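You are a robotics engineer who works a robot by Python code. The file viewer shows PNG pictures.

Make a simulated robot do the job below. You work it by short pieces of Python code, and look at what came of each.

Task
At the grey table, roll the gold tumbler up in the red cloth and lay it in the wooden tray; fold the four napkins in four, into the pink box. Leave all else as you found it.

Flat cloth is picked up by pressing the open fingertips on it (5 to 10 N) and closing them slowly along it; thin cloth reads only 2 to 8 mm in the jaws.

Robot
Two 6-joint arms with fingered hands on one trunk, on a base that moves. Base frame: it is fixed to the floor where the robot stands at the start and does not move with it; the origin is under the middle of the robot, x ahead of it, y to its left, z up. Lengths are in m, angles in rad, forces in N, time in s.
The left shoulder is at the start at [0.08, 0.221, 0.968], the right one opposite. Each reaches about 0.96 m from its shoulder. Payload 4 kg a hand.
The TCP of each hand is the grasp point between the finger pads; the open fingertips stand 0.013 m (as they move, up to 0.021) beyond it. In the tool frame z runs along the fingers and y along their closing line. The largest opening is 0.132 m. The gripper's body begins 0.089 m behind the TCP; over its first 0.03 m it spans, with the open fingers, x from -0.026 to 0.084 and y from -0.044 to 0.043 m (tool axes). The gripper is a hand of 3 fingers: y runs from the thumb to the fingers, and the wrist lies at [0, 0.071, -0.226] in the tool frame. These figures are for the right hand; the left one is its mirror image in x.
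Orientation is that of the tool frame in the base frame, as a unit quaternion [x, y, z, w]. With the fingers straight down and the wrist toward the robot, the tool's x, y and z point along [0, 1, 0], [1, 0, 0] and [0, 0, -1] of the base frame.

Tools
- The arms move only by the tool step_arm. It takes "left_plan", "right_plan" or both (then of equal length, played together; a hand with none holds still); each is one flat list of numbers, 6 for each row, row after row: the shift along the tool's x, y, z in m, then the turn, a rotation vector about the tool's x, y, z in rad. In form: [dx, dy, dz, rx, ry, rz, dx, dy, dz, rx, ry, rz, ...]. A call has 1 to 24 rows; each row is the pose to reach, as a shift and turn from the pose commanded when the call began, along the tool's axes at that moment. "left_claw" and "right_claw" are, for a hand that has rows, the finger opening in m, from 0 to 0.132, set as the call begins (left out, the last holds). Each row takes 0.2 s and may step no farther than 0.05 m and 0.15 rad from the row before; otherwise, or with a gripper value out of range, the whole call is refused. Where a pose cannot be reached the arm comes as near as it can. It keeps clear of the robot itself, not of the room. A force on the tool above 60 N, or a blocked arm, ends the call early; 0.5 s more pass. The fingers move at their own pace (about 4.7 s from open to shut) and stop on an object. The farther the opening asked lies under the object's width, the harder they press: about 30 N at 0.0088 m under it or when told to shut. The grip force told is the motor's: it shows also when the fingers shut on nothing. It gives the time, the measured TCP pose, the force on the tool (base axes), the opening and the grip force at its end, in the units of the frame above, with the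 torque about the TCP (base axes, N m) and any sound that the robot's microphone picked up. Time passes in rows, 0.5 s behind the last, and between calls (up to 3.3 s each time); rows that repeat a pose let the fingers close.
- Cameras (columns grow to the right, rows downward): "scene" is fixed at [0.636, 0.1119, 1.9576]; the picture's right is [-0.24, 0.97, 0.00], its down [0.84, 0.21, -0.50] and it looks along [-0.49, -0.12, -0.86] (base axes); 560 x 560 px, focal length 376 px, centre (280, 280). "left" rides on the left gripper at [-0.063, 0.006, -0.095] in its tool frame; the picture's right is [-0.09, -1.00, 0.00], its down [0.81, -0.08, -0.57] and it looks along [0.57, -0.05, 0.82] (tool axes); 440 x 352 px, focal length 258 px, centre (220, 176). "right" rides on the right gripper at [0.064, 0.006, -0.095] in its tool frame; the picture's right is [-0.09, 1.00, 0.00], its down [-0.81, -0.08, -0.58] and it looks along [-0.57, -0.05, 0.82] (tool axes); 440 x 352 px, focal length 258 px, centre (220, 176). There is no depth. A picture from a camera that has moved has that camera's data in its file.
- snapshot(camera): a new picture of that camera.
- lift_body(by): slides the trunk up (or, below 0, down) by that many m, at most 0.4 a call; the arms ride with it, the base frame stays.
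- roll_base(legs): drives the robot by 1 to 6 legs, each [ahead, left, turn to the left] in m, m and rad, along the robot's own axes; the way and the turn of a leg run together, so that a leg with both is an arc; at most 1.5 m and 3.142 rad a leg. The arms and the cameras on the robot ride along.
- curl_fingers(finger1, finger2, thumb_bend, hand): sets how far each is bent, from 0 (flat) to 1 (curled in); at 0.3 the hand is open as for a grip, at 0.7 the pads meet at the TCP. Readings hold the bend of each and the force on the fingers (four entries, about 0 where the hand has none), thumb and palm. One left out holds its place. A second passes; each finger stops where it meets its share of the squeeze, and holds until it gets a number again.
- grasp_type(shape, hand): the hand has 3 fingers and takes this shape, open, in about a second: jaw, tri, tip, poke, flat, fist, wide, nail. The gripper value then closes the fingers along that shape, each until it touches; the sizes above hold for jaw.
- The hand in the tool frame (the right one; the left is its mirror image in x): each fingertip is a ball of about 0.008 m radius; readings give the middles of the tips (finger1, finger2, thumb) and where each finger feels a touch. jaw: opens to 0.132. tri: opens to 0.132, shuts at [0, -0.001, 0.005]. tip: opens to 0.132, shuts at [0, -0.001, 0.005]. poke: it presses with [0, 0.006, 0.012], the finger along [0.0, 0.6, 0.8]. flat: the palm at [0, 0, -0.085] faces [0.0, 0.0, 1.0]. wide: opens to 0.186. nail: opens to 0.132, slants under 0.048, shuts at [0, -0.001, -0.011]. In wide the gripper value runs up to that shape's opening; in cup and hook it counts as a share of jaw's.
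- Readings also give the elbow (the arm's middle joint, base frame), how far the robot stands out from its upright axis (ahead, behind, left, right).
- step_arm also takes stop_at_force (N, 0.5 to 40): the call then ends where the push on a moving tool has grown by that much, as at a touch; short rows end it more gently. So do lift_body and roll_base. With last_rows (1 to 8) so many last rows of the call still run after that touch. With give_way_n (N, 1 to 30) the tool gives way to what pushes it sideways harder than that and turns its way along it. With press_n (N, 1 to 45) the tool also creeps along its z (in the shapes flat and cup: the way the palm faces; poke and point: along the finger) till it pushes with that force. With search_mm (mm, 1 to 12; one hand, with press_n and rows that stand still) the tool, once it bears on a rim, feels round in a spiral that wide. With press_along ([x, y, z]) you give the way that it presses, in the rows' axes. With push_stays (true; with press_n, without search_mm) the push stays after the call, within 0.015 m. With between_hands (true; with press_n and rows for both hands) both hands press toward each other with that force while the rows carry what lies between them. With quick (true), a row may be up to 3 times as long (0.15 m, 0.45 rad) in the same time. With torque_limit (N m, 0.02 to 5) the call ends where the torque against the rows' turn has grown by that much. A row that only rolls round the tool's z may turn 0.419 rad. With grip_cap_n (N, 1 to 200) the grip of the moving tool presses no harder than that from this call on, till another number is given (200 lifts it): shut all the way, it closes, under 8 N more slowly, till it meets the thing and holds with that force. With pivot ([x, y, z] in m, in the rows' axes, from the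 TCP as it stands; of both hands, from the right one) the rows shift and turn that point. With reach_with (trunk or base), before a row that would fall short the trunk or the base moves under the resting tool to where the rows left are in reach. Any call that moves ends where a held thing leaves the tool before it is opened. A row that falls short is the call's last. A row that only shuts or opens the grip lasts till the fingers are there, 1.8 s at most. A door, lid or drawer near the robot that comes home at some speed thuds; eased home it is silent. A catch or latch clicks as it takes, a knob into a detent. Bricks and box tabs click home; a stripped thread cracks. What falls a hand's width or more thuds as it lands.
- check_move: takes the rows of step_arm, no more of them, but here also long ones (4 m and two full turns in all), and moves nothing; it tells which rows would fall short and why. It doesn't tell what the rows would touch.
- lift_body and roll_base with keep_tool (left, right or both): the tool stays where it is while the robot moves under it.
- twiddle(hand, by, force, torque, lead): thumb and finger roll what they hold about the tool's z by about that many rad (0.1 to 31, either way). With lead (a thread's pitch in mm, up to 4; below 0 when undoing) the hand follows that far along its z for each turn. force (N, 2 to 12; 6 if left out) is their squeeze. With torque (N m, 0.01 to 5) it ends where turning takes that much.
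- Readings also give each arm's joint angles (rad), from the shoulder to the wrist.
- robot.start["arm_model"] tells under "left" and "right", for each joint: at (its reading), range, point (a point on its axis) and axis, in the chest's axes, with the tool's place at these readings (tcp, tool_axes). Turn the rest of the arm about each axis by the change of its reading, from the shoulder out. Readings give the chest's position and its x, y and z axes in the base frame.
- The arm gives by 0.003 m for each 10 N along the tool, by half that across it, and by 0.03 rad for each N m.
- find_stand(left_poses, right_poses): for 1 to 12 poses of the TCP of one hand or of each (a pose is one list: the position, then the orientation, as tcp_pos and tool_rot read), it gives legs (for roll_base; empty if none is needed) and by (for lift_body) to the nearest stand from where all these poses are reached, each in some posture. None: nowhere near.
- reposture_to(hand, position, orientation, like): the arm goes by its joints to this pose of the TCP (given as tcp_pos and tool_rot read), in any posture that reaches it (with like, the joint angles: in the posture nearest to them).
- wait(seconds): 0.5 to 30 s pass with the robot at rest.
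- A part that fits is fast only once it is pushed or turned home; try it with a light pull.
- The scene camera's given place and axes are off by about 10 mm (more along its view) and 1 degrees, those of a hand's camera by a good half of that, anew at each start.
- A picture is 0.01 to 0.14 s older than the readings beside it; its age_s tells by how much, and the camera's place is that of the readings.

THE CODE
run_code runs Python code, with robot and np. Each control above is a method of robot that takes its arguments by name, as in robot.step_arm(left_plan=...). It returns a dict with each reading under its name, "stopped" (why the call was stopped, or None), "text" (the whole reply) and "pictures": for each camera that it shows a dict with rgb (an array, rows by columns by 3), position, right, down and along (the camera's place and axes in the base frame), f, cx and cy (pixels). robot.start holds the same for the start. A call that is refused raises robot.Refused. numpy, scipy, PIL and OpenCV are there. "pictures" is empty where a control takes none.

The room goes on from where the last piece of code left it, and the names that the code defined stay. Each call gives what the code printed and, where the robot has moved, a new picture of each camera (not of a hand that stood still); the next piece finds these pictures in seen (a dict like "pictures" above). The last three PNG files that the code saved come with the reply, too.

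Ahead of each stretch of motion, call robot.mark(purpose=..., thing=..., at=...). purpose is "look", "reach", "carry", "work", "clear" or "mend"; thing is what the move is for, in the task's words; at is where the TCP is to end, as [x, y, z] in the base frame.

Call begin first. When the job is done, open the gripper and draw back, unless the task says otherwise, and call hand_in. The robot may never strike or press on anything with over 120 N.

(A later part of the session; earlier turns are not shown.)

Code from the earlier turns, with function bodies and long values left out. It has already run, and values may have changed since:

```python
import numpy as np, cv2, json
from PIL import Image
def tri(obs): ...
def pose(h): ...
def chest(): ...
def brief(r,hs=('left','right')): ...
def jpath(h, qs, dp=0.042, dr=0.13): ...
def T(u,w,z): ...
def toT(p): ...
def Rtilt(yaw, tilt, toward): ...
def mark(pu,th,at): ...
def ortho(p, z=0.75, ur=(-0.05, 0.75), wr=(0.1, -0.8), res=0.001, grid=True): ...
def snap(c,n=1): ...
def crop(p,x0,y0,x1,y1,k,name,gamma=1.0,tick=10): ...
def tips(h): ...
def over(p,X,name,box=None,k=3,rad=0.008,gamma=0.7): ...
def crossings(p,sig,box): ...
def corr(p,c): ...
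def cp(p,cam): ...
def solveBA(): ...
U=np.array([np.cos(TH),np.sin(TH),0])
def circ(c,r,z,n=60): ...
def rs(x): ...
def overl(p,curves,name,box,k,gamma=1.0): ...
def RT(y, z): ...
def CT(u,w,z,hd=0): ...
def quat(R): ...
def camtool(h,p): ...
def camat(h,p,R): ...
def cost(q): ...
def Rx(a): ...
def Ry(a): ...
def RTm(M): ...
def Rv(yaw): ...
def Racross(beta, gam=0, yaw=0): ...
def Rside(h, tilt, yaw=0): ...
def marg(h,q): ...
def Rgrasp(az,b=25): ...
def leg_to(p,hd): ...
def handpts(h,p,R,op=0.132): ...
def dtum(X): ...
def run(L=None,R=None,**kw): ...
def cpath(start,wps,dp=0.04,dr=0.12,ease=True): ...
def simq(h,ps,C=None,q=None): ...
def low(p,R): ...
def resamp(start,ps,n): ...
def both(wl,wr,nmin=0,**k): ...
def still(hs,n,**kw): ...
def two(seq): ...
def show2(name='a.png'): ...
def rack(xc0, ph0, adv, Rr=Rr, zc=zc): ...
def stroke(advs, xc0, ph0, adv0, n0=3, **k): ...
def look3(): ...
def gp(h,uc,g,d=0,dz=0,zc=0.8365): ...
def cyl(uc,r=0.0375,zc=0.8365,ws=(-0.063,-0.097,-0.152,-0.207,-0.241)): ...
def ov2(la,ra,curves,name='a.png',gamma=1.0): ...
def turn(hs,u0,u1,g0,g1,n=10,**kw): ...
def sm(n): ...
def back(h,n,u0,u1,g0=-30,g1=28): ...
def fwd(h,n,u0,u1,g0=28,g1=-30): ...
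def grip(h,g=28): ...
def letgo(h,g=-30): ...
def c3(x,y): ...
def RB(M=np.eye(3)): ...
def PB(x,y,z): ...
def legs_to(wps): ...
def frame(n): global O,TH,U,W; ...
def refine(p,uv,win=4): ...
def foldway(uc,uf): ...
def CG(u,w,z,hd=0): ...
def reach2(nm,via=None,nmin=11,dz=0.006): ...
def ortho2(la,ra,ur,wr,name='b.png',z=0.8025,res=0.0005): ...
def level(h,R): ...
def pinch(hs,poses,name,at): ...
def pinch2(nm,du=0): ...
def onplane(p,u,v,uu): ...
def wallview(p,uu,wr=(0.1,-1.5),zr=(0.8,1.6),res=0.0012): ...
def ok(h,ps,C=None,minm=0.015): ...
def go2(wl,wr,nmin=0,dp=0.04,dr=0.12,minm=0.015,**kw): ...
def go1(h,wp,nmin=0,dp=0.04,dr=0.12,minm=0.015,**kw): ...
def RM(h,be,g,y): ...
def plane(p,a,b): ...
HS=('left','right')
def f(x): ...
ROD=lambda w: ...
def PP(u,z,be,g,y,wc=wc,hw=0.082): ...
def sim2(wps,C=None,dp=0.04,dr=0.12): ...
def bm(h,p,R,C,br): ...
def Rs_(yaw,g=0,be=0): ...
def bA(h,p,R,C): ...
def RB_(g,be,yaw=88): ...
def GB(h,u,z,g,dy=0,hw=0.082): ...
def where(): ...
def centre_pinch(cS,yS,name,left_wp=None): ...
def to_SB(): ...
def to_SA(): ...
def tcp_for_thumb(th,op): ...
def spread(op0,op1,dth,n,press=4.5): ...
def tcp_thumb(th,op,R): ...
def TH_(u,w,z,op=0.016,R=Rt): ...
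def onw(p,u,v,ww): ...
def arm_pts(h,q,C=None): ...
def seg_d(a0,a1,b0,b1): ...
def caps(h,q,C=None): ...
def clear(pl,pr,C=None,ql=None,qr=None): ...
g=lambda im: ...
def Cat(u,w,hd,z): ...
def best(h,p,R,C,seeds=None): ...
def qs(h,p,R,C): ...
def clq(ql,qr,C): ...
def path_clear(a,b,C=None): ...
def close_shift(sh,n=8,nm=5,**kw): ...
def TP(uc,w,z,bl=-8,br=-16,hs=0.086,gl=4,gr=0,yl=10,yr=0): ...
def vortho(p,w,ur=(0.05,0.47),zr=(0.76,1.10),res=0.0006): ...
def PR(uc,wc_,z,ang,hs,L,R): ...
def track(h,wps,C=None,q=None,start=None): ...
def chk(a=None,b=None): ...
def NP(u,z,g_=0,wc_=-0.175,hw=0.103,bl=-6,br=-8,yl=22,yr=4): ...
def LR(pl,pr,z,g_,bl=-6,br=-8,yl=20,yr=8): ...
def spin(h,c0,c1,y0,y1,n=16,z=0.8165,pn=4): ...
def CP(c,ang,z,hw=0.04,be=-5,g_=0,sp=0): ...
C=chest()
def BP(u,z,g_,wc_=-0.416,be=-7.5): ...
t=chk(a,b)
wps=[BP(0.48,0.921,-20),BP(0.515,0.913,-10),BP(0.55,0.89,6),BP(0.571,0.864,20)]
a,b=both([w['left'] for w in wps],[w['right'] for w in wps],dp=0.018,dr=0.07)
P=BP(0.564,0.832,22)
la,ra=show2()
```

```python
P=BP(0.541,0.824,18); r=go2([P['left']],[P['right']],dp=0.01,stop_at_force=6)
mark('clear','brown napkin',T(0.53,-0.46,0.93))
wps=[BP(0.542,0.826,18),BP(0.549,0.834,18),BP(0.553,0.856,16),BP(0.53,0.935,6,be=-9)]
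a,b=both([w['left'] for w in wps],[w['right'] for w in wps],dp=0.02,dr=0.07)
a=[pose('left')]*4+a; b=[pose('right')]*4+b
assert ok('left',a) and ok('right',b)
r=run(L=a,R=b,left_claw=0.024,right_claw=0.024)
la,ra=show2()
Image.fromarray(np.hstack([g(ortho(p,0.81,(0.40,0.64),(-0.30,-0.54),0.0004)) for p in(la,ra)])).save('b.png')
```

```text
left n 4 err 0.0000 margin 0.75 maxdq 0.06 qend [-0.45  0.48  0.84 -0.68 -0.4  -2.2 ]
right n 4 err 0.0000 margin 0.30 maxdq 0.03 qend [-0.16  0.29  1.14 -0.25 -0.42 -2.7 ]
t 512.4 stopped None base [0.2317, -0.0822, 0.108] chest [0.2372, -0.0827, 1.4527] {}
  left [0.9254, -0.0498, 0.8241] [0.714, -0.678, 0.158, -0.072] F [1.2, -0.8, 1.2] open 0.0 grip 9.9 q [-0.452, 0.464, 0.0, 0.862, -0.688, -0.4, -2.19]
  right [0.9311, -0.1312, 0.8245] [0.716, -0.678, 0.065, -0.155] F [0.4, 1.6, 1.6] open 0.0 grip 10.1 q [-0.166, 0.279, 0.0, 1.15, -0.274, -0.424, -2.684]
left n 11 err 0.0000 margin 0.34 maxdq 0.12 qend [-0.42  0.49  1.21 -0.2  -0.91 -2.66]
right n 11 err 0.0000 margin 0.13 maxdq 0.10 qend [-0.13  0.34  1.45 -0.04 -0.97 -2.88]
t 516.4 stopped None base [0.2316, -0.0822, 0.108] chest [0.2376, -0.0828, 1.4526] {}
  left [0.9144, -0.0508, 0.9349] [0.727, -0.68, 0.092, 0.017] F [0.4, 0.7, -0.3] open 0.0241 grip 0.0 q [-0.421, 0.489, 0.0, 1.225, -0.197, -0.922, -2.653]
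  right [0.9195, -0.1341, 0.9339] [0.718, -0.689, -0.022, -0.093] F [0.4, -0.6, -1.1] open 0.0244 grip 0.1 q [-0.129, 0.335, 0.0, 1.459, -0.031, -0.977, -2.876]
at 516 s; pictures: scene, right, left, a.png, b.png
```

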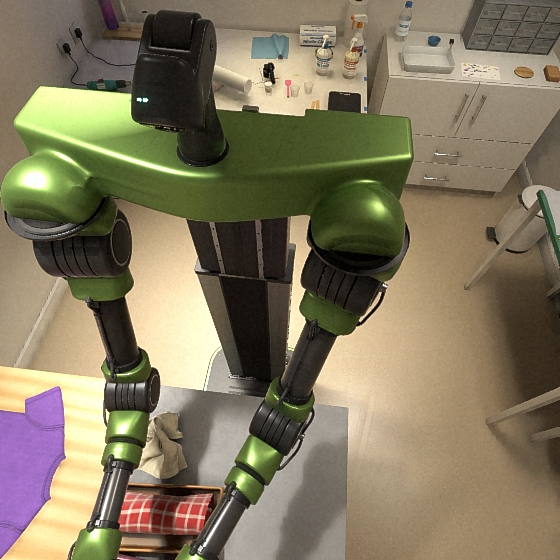

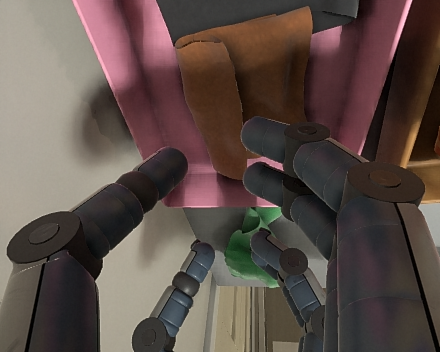

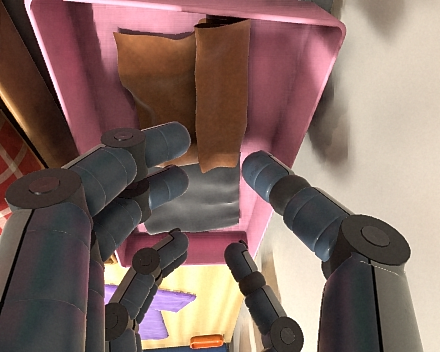

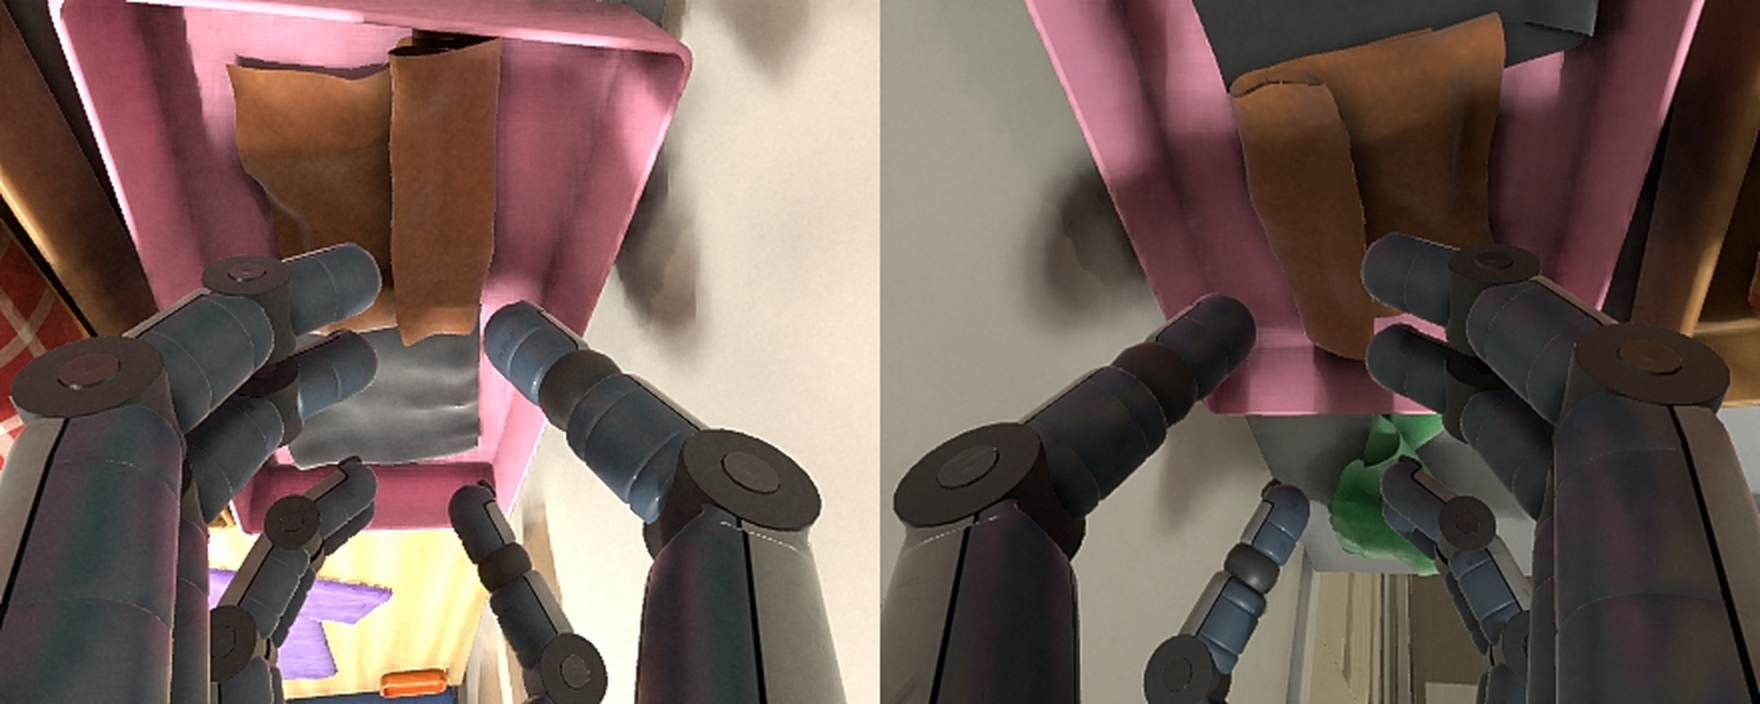

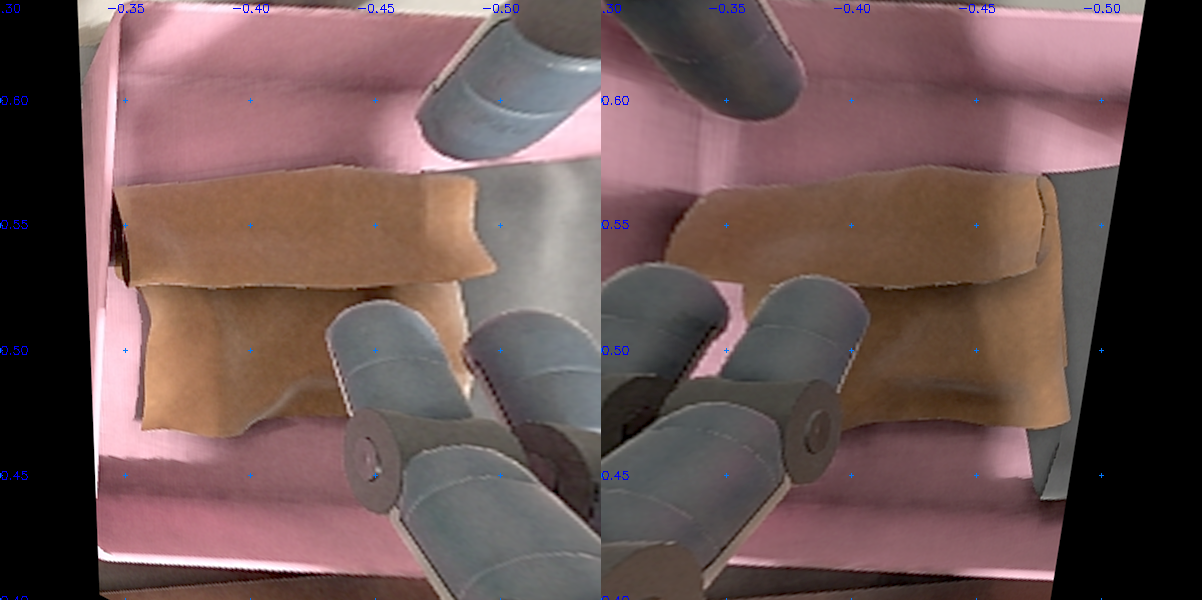

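```python
la=cp(snap('left',4),'left'); ra=cp(snap('right',4),'right')
crop(la,100,0,270,190,6,'a.png',gamma=0.55); crop(ra,160,0,330,190,6,'b.png',gamma=0.5)
for l_,r_ in [((202,172),(221,42)),((195,27),(243,181)),((236,165),(178,46)),((249,19),(215,172))]:
    X,e=tri([(la,*l_),(ra,*r_)]); print(l_,r_,toT(X).round(3),e)
```

```text
(202, 172) (221, 42) [ 0.531 -0.479  0.828] [[0.6, 0.1], [0.8, -0.1]]
(195, 27) (243, 181) [ 0.528 -0.346  0.832] [[4.6, 0.7], [2.9, -0.0]]
(236, 165) (178, 46) [ 0.566 -0.478  0.818] [[-0.8, -0.2], [-1.2, 0.2]]
(249, 19) (215, 172) [ 0.563 -0.344  0.814] [[-0.1, -0.0], [-0.1, 0.0]]
at 516 s; pictures: a.png, b.png
```

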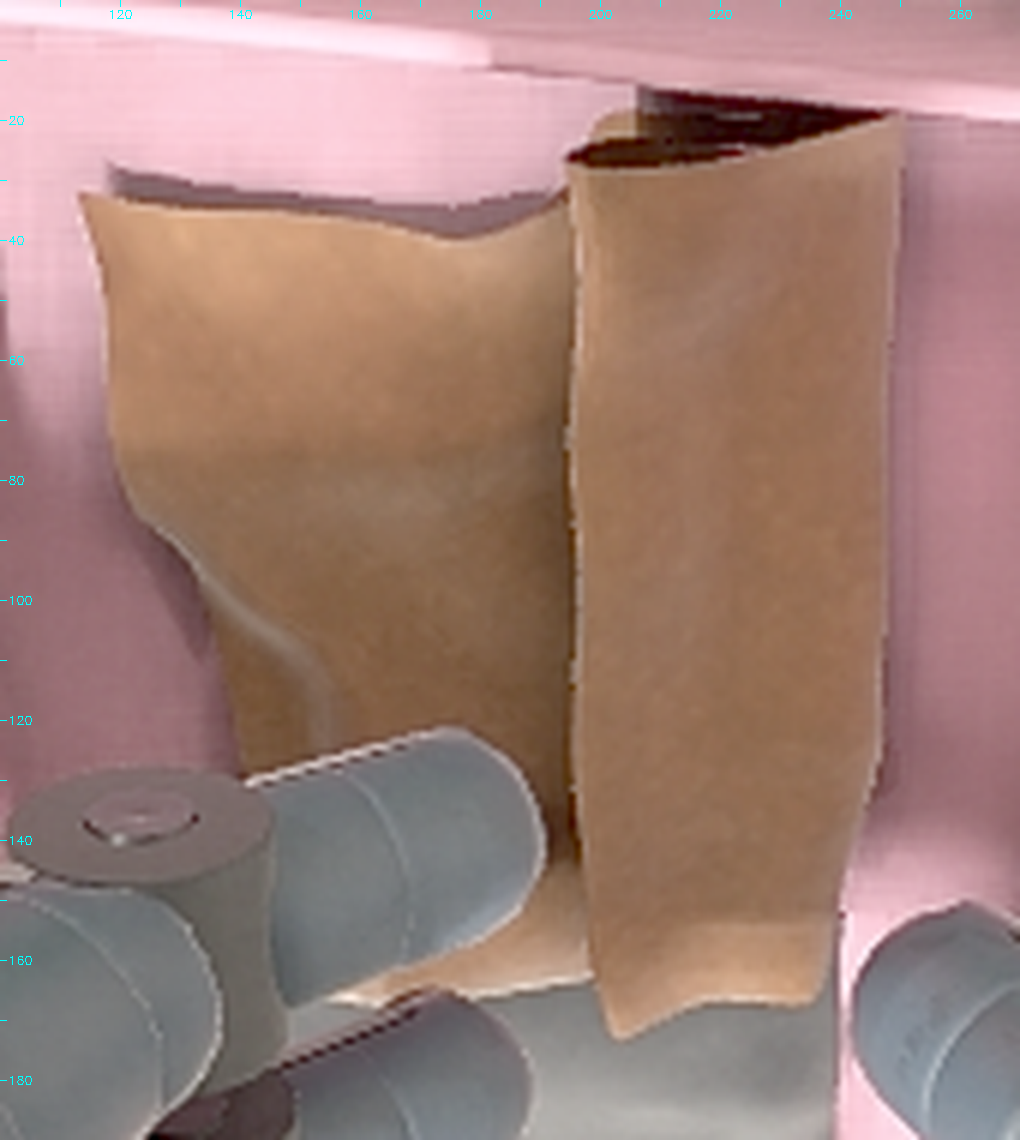

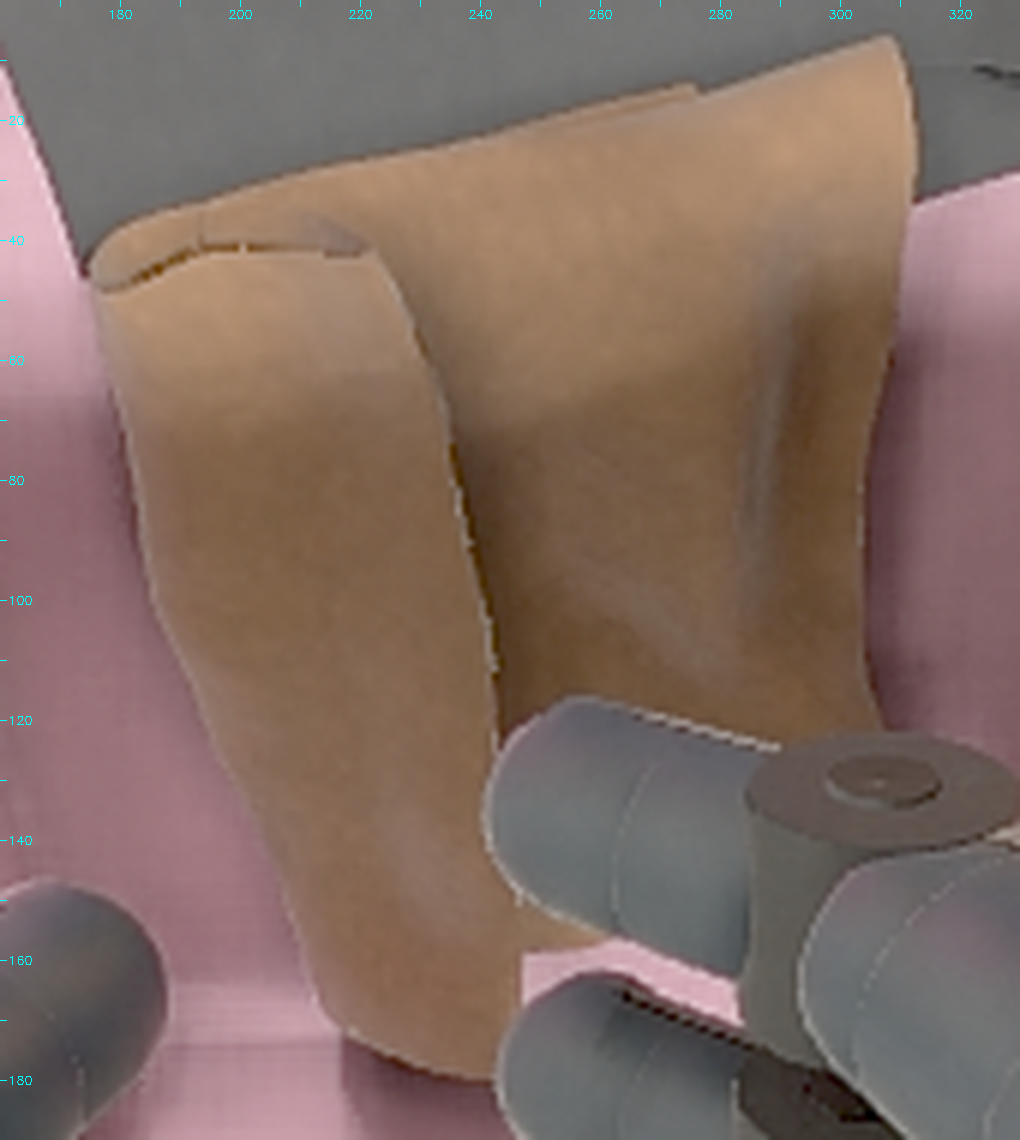

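```python
mark('mend','brown napkin',T(0.555,-0.455,0.835))
BQ=lambda u,z,g_: BP(u,z,g_,wc_=-0.409)
wps=[BQ(0.508,0.88,0),BQ(0.504,0.835,0)]
r=go2([w['left'] for w in wps],[w['right'] for w in wps],dp=0.025,left_claw=0.0,right_claw=0.0)
P=BQ(0.504,0.816,0); r=go2([P['left']],[P['right']],dp=0.006,stop_at_force=3.5)
for h in HS: print(h,toT(tips(h)).round(4).tolist())
r=run(L=[(pose('left')[0]-U*d,pose('left')[1]) for d in (0.005,0.012,0.018,0.02)],R=[(pose('right')[0]-U*d,pose('right')[1]) for d in (0.005,0.012,0.018,0.02)],press_n=3)
la,ra=show2()
Image.fromarray(np.hstack([g(ortho(p,0.81,(0.40,0.64),(-0.30,-0.54),0.0004)) for p in(la,ra)])).save('b.png')
```

```text
left n 5 err 0.0000 margin 0.35 maxdq 0.08 qend [-0.42  0.51  0.91 -0.21 -0.74 -2.61]
right n 5 err 0.0000 margin 0.14 maxdq 0.07 qend [-0.16  0.35  1.18 -0.07 -0.82 -2.83]
t 518.2 stopped None base [0.2316, -0.0822, 0.108] chest [0.2376, -0.0827, 1.4526] {}
  left [0.8872, -0.0456, 0.8354] [0.732, -0.679, 0.047, 0.045] F [0.1, 0.8, 0.7] open 0.0 grip 2.6 q [-0.421, 0.508, 0.0, 0.93, -0.218, -0.754, -2.606]
  right [0.8928, -0.1272, 0.8352] [0.718, -0.693, -0.048, -0.047] F [-0.2, -1.0, -0.1] open 0.0 grip 3.2 q [-0.157, 0.337, 0.0, 1.196, -0.07, -0.822, -2.829]
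left n 4 err 0.0000 margin 0.40 maxdq 0.04 qend [-0.42  0.54  0.82 -0.23 -0.67 -2.58]
right n 4 err 0.0000 margin 0.17 maxdq 0.04 qend [-0.16  0.36  1.1  -0.08 -0.76 -2.82]
t 519.9 stopped stopped in row 4 (right hand): the force on the tool changed by as much as was asked; the commanded pose now lies on the row's line, as far along as the tool got base [0.2316, -0.0822, 0.108] chest [0.238, -0.0827, 1.4526] {}
  left [0.8875, -0.0461, 0.8198] [0.731, -0.68, 0.046, 0.046] F [0.2, 0.7, 0.2] open 0.0 grip 10.2 q [-0.421, 0.529, 0.0, 0.852, -0.23, -0.698, -2.588]
  right [0.8939, -0.1283, 0.8211] [0.718, -0.693, -0.045, -0.044] F [-0.4, -0.7, 2.0] open 0.0 grip 10.5 q [-0.159, 0.347, 0.0, 1.14, -0.084, -0.778, -2.822]
left [[0.5034, -0.3584, 0.8147], [0.5024, -0.3827, 0.8181], [0.5083, -0.3708, 0.817]]
right [[0.4993, -0.4642, 0.8158], [0.5016, -0.4404, 0.818], [0.5055, -0.4524, 0.8183]]
t 521.3 stopped None base [0.2317, -0.0822, 0.108] chest [0.237, -0.0828, 1.4527] {}
  left [0.8682, -0.0485, 0.8186] [0.73, -0.68, 0.047, 0.045] F [1.7, 1.1, 3.9] open 0.0 grip 9.8 q [-0.436, 0.461, 0.0, 0.956, -0.237, -0.737, -2.578]
  right [0.8735, -0.13, 0.8207] [0.718, -0.693, -0.044, -0.045] F [0.9, -0.8, 1.7] open 0.0 grip 9.9 q [-0.168, 0.286, 0.0, 1.225, -0.087, -0.803, -2.815]
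at 522 s; pictures: scene, right, left, a.png, b.png
```

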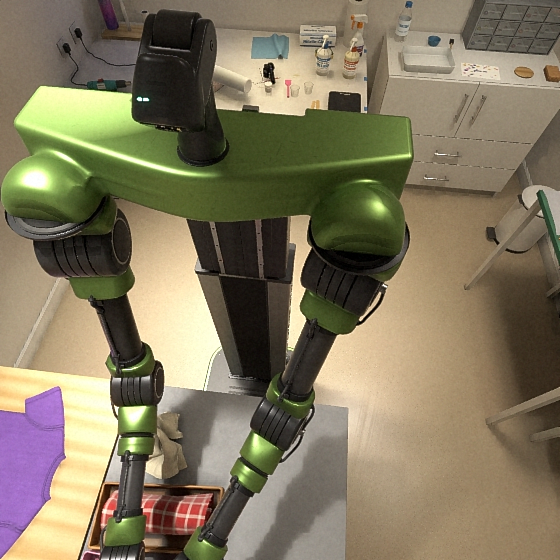

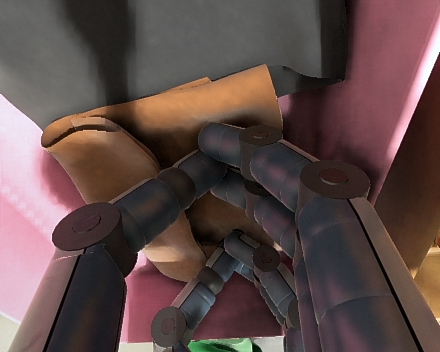

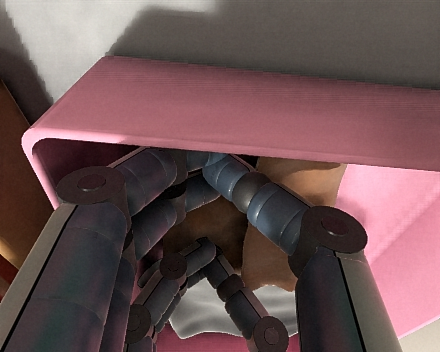

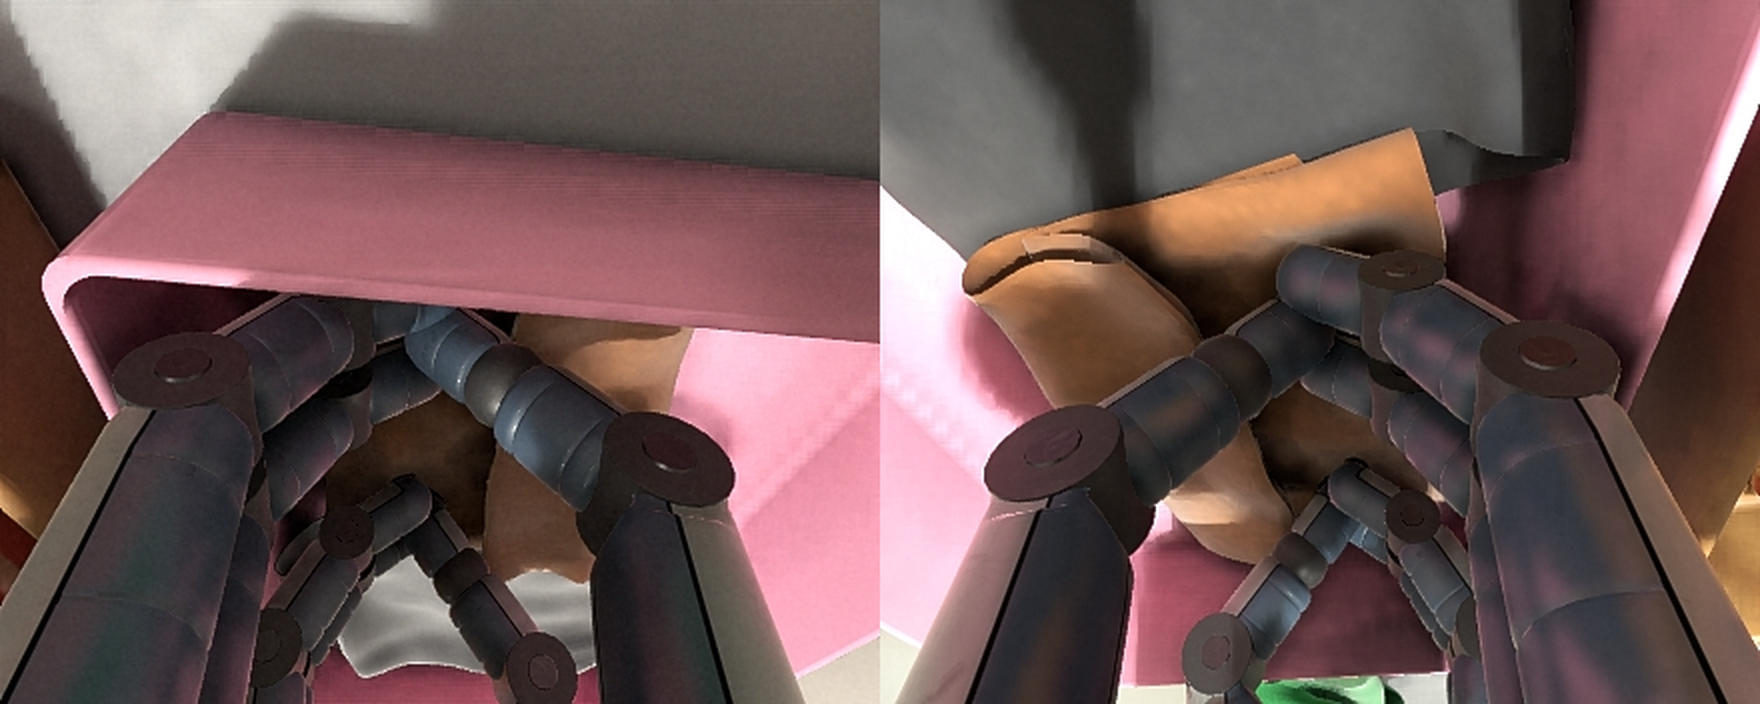

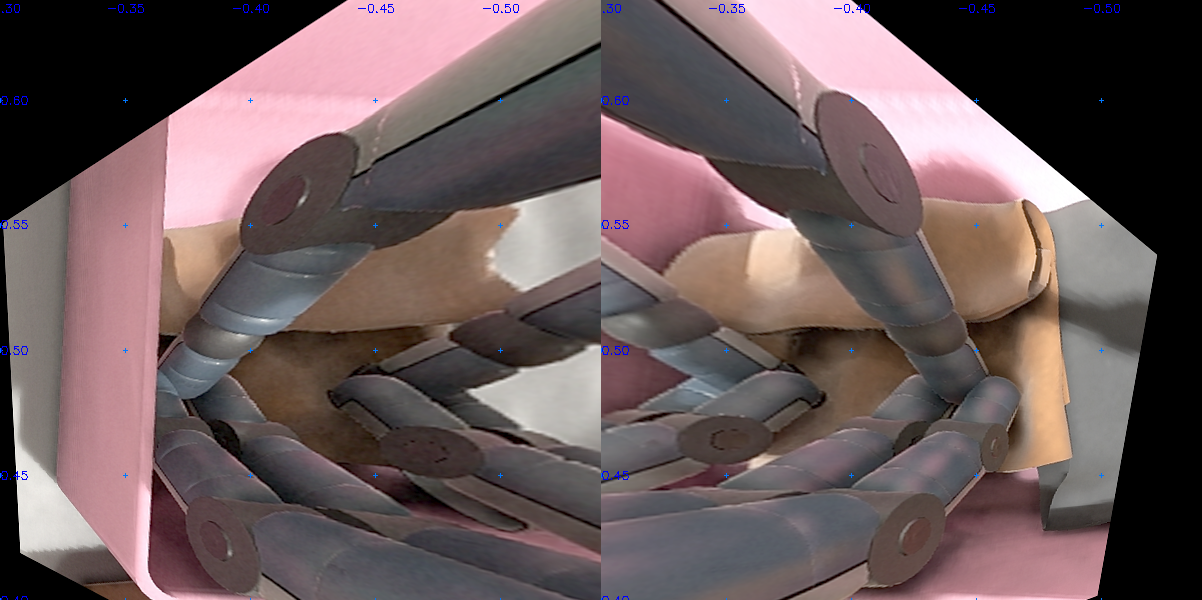

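```python
wps=[BQ(0.486,0.828,0),BQ(0.50,0.832,6),BQ(0.52,0.837,17),BQ(0.545,0.840,23),BQ(0.564,0.838,23)]
r=go2([w['left'] for w in wps],[w['right'] for w in wps],dp=0.01,dr=0.06)
la,ra=show2()
Image.fromarray(np.hstack([g(ortho(p,0.81,(0.40,0.64),(-0.30,-0.54),0.0004)) for p in(la,ra)])).save('b.png')
```

```text
left n 11 err 0.0000 margin 0.41 maxdq 0.09 qend [-0.43  0.49  0.82 -0.86 -0.33 -2.05]
right n 11 err 0.0000 margin 0.18 maxdq 0.07 qend [-0.17  0.31  1.1  -0.38 -0.33 -2.58]
t 526.4 stopped None base [0.2316, -0.0822, 0.108] chest [0.2374, -0.0828, 1.4526] {}
  left [0.9465, -0.0421, 0.8367] [0.704, -0.679, 0.182, -0.102] F [-0.2, 0.9, 0.3] open 0.0 grip 9.6 q [-0.436, 0.48, 0.0, 0.841, -0.843, -0.337, -2.07]
  right [0.9527, -0.1228, 0.8366] [0.714, -0.668, 0.09, -0.186] F [-0.7, 0.0, -0.8] open 0.0 grip 10.5 q [-0.173, 0.305, 0.0, 1.114, -0.361, -0.339, -2.606]
at 527 s; pictures: scene, right, left, a.png, b.png
```

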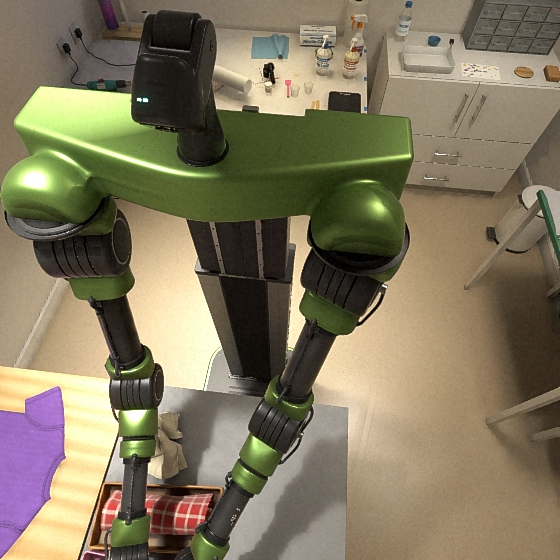

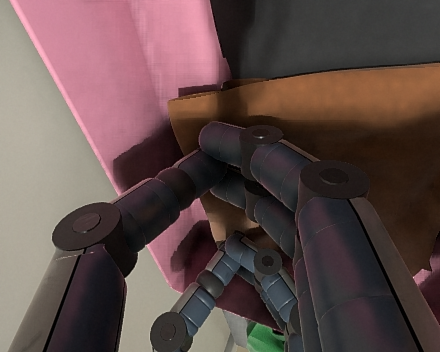

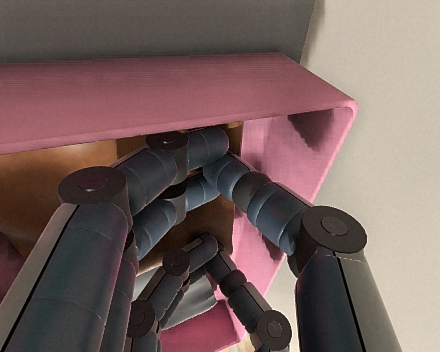

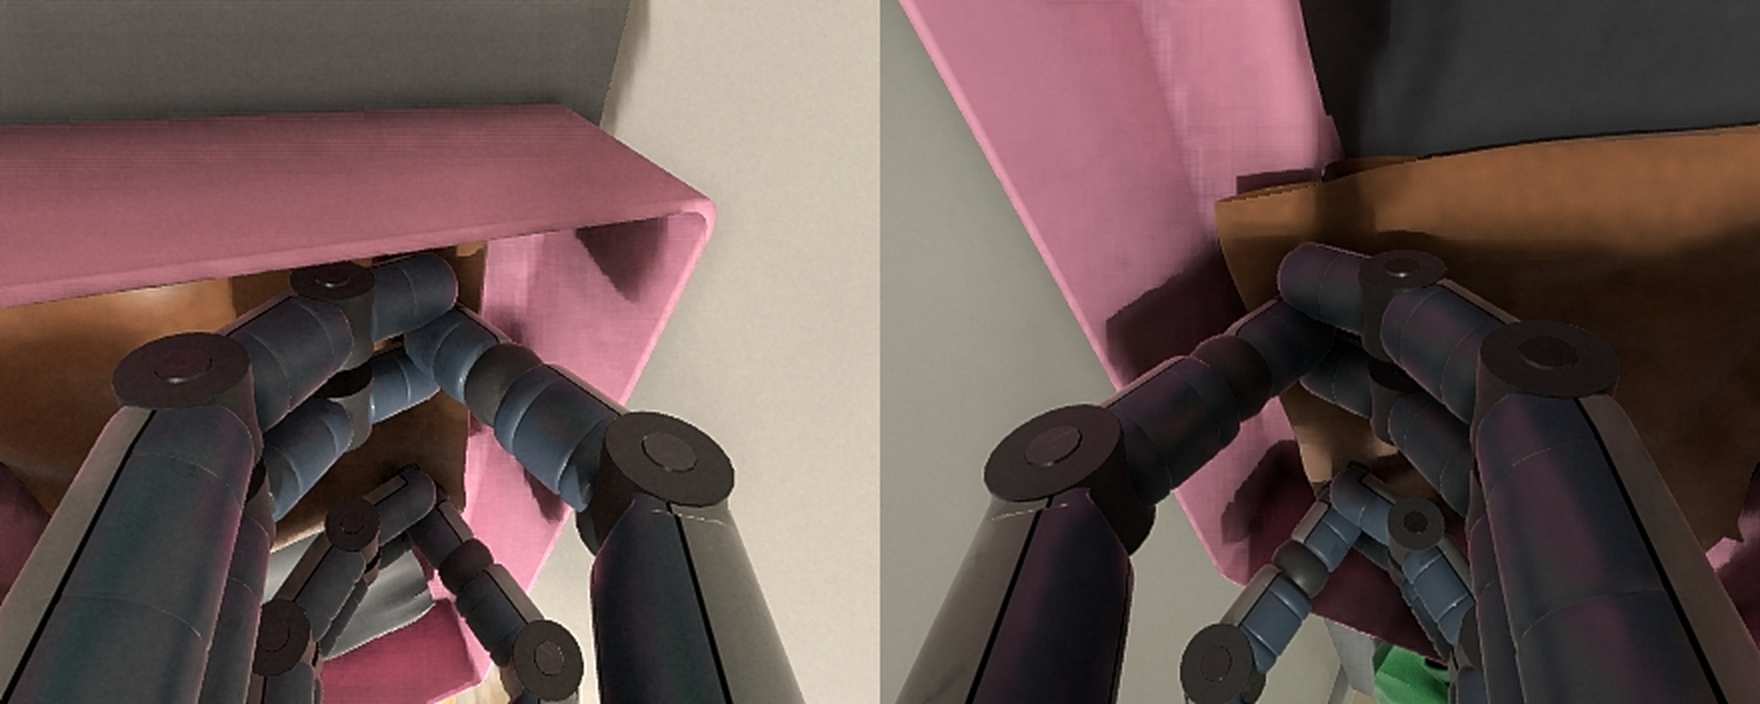

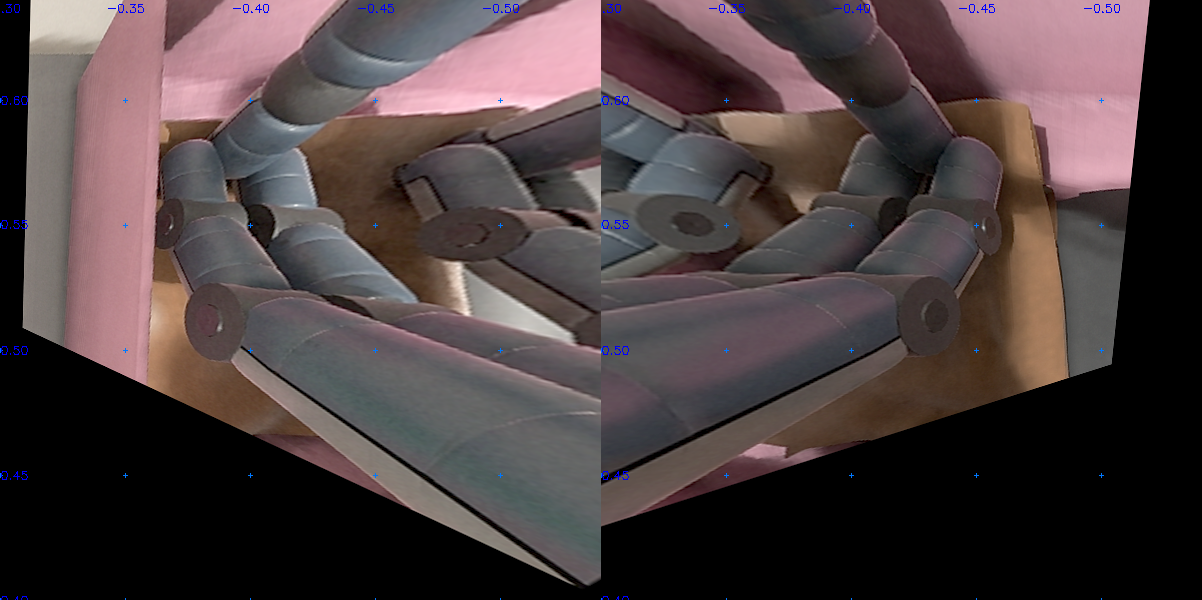

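```python
mark('clear','brown napkin',T(0.47,-0.50,1.0))
wl=[BQ(0.555,0.875,20)['left'],(T(0.51,-0.34,0.96),RM('left',-9,10,0)),(T(0.48,-0.27,0.99),RM('left',-8,8,8))]
wr=[BQ(0.555,0.875,20)['right'],(T(0.51,-0.47,0.96),RM('right',-9,10,10)),(T(0.47,-0.52,0.99),RM('right',-8,8,20))]
a,b=both(wl,wr,dp=0.035)
print(path_clear(a,b)); assert ok('left',a) and ok('right',b)
r=run(L=a,R=b,left_claw=0.03,right_claw=0.03)
la,ra=show2()
Image.fromarray(np.hstack([g(ortho(p,0.81,(0.40,0.64),(-0.30,-0.66),0.00042)) for p in(la,ra)])).save('b.png')
```

```text
[0.014 0.02  0.035 0.059 0.091 0.13  0.152]
left n 7 err 0.0000 margin 0.34 maxdq 0.30 qend [-0.31  0.26  1.71 -0.25 -1.17 -2.65]
right n 7 err 0.0000 margin 0.25 maxdq 0.16 qend [-0.09  0.19  1.82 -0.24 -1.19 -2.67]
t 529.0 stopped None base [0.2316, -0.0822, 0.108] chest [0.237, -0.0826, 1.4526] {}
  left [0.8494, 0.0502, 0.9896] [0.786, -0.61, 0.101, -0.013] F [0.2, -0.1, 0.6] open 0.03 grip 0.1 q [-0.309, 0.255, 0.0, 1.728, -0.255, -1.162, -2.639]
  right [0.8693, -0.1994, 0.9892] [-0.621, 0.778, -0.01, 0.099] F [0.1, -0.3, -0.5] open 0.0294 grip 0.0 q [-0.089, 0.185, 0.0, 1.824, -0.232, -1.19, -2.672]
at 529 s; pictures: scene, right, left, a.png, b.png
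```

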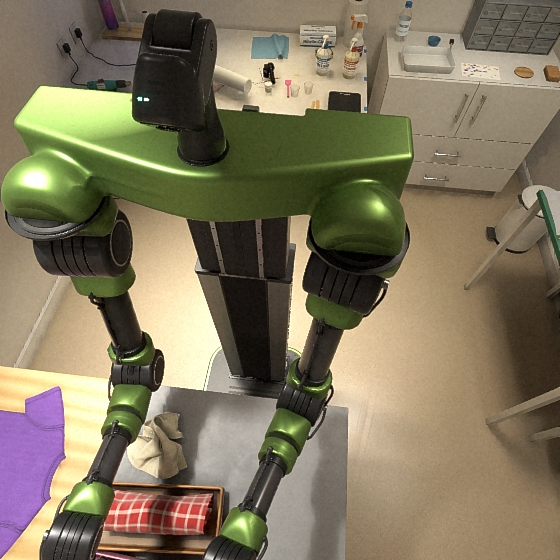

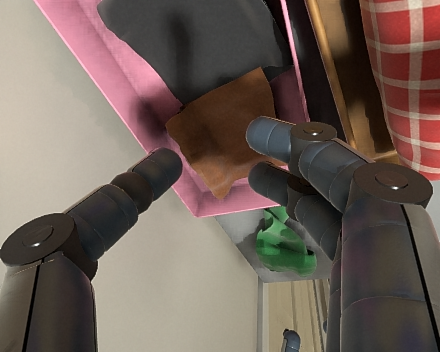

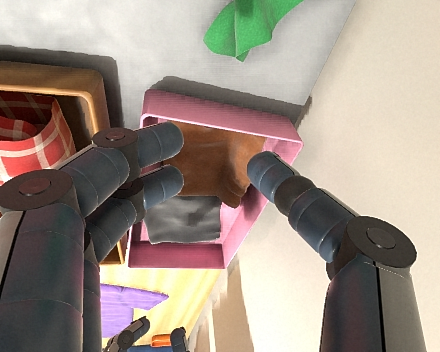

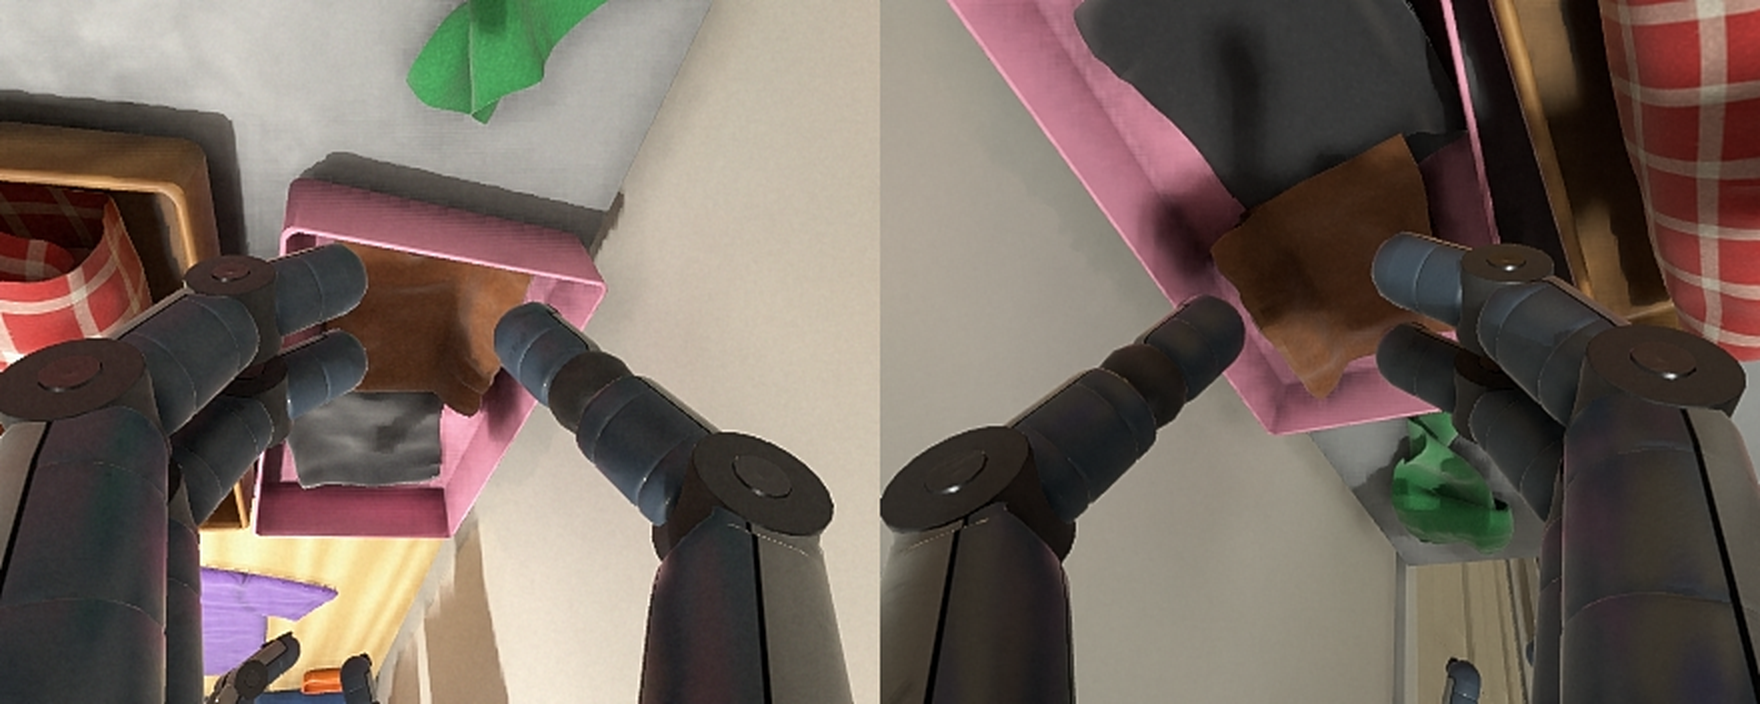

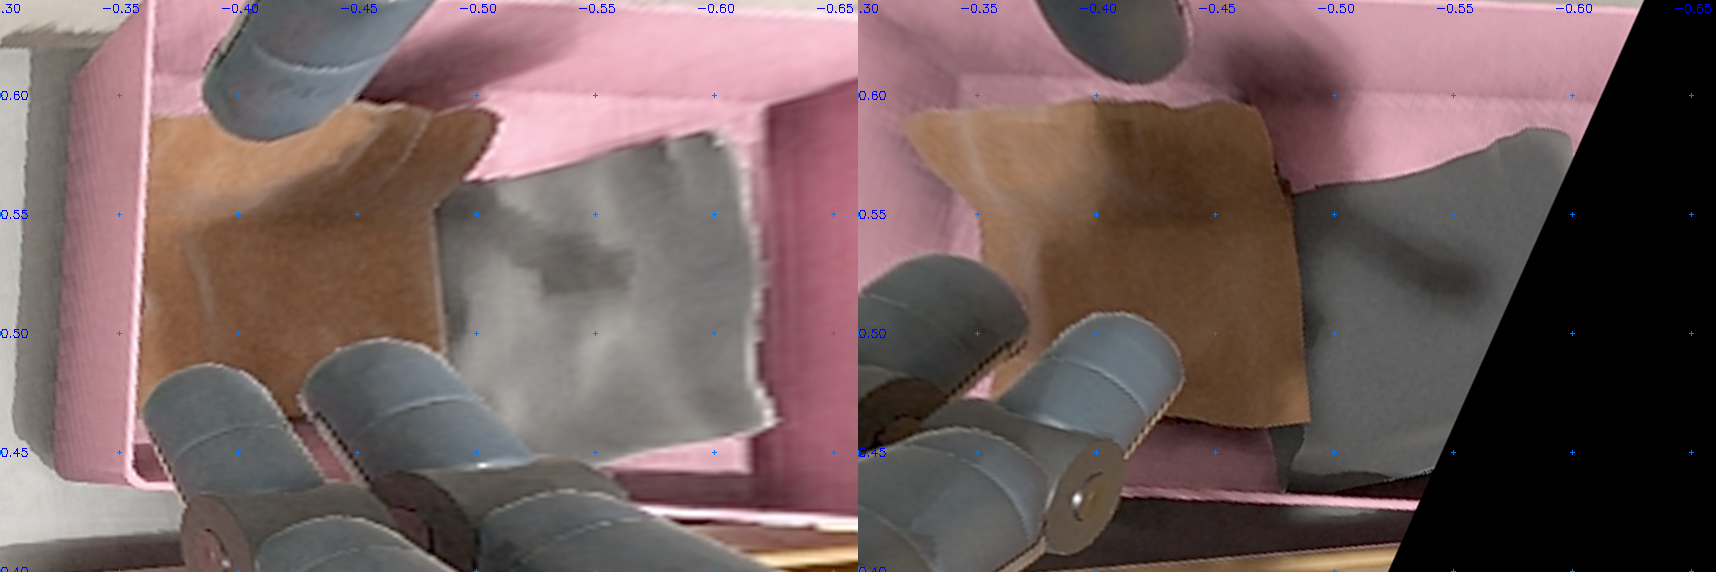

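```python
la=cp(snap('left',4),'left'); ra=cp(snap('right',4),'right'); sc=cp(snap('scene',6),'scene')
crop(la,130,100,310,260,5,'a.png',gamma=0.5); crop(ra,140,50,320,210,5,'b.png',gamma=0.5)
Image.fromarray(np.hstack([np.array(Image.open('a.png')),np.array(Image.open('b.png'))])).save('a.png')
for l_,r_ in [((238,207),(166,127)),((265,138),(222,199))]:
    X,e=tri([(la,*l_),(ra,*r_)]); print(l_,r_,toT(X).round(3),e)
Image.fromarray(ortho(sc,0.81,(0.03,0.28),(-0.40,-0.68),0.0003)).save('c.png')
```

```text
(238, 207) (166, 127) [ 0.58  -0.475  0.835] [[-0.4, -0.2], [-0.5, 0.3]]
(265, 138) (222, 199) [ 0.572 -0.345  0.837] [[-2.0, -0.9], [-1.6, 0.9]]
at 529 s; pictures: b.png, a.png, c.png
```

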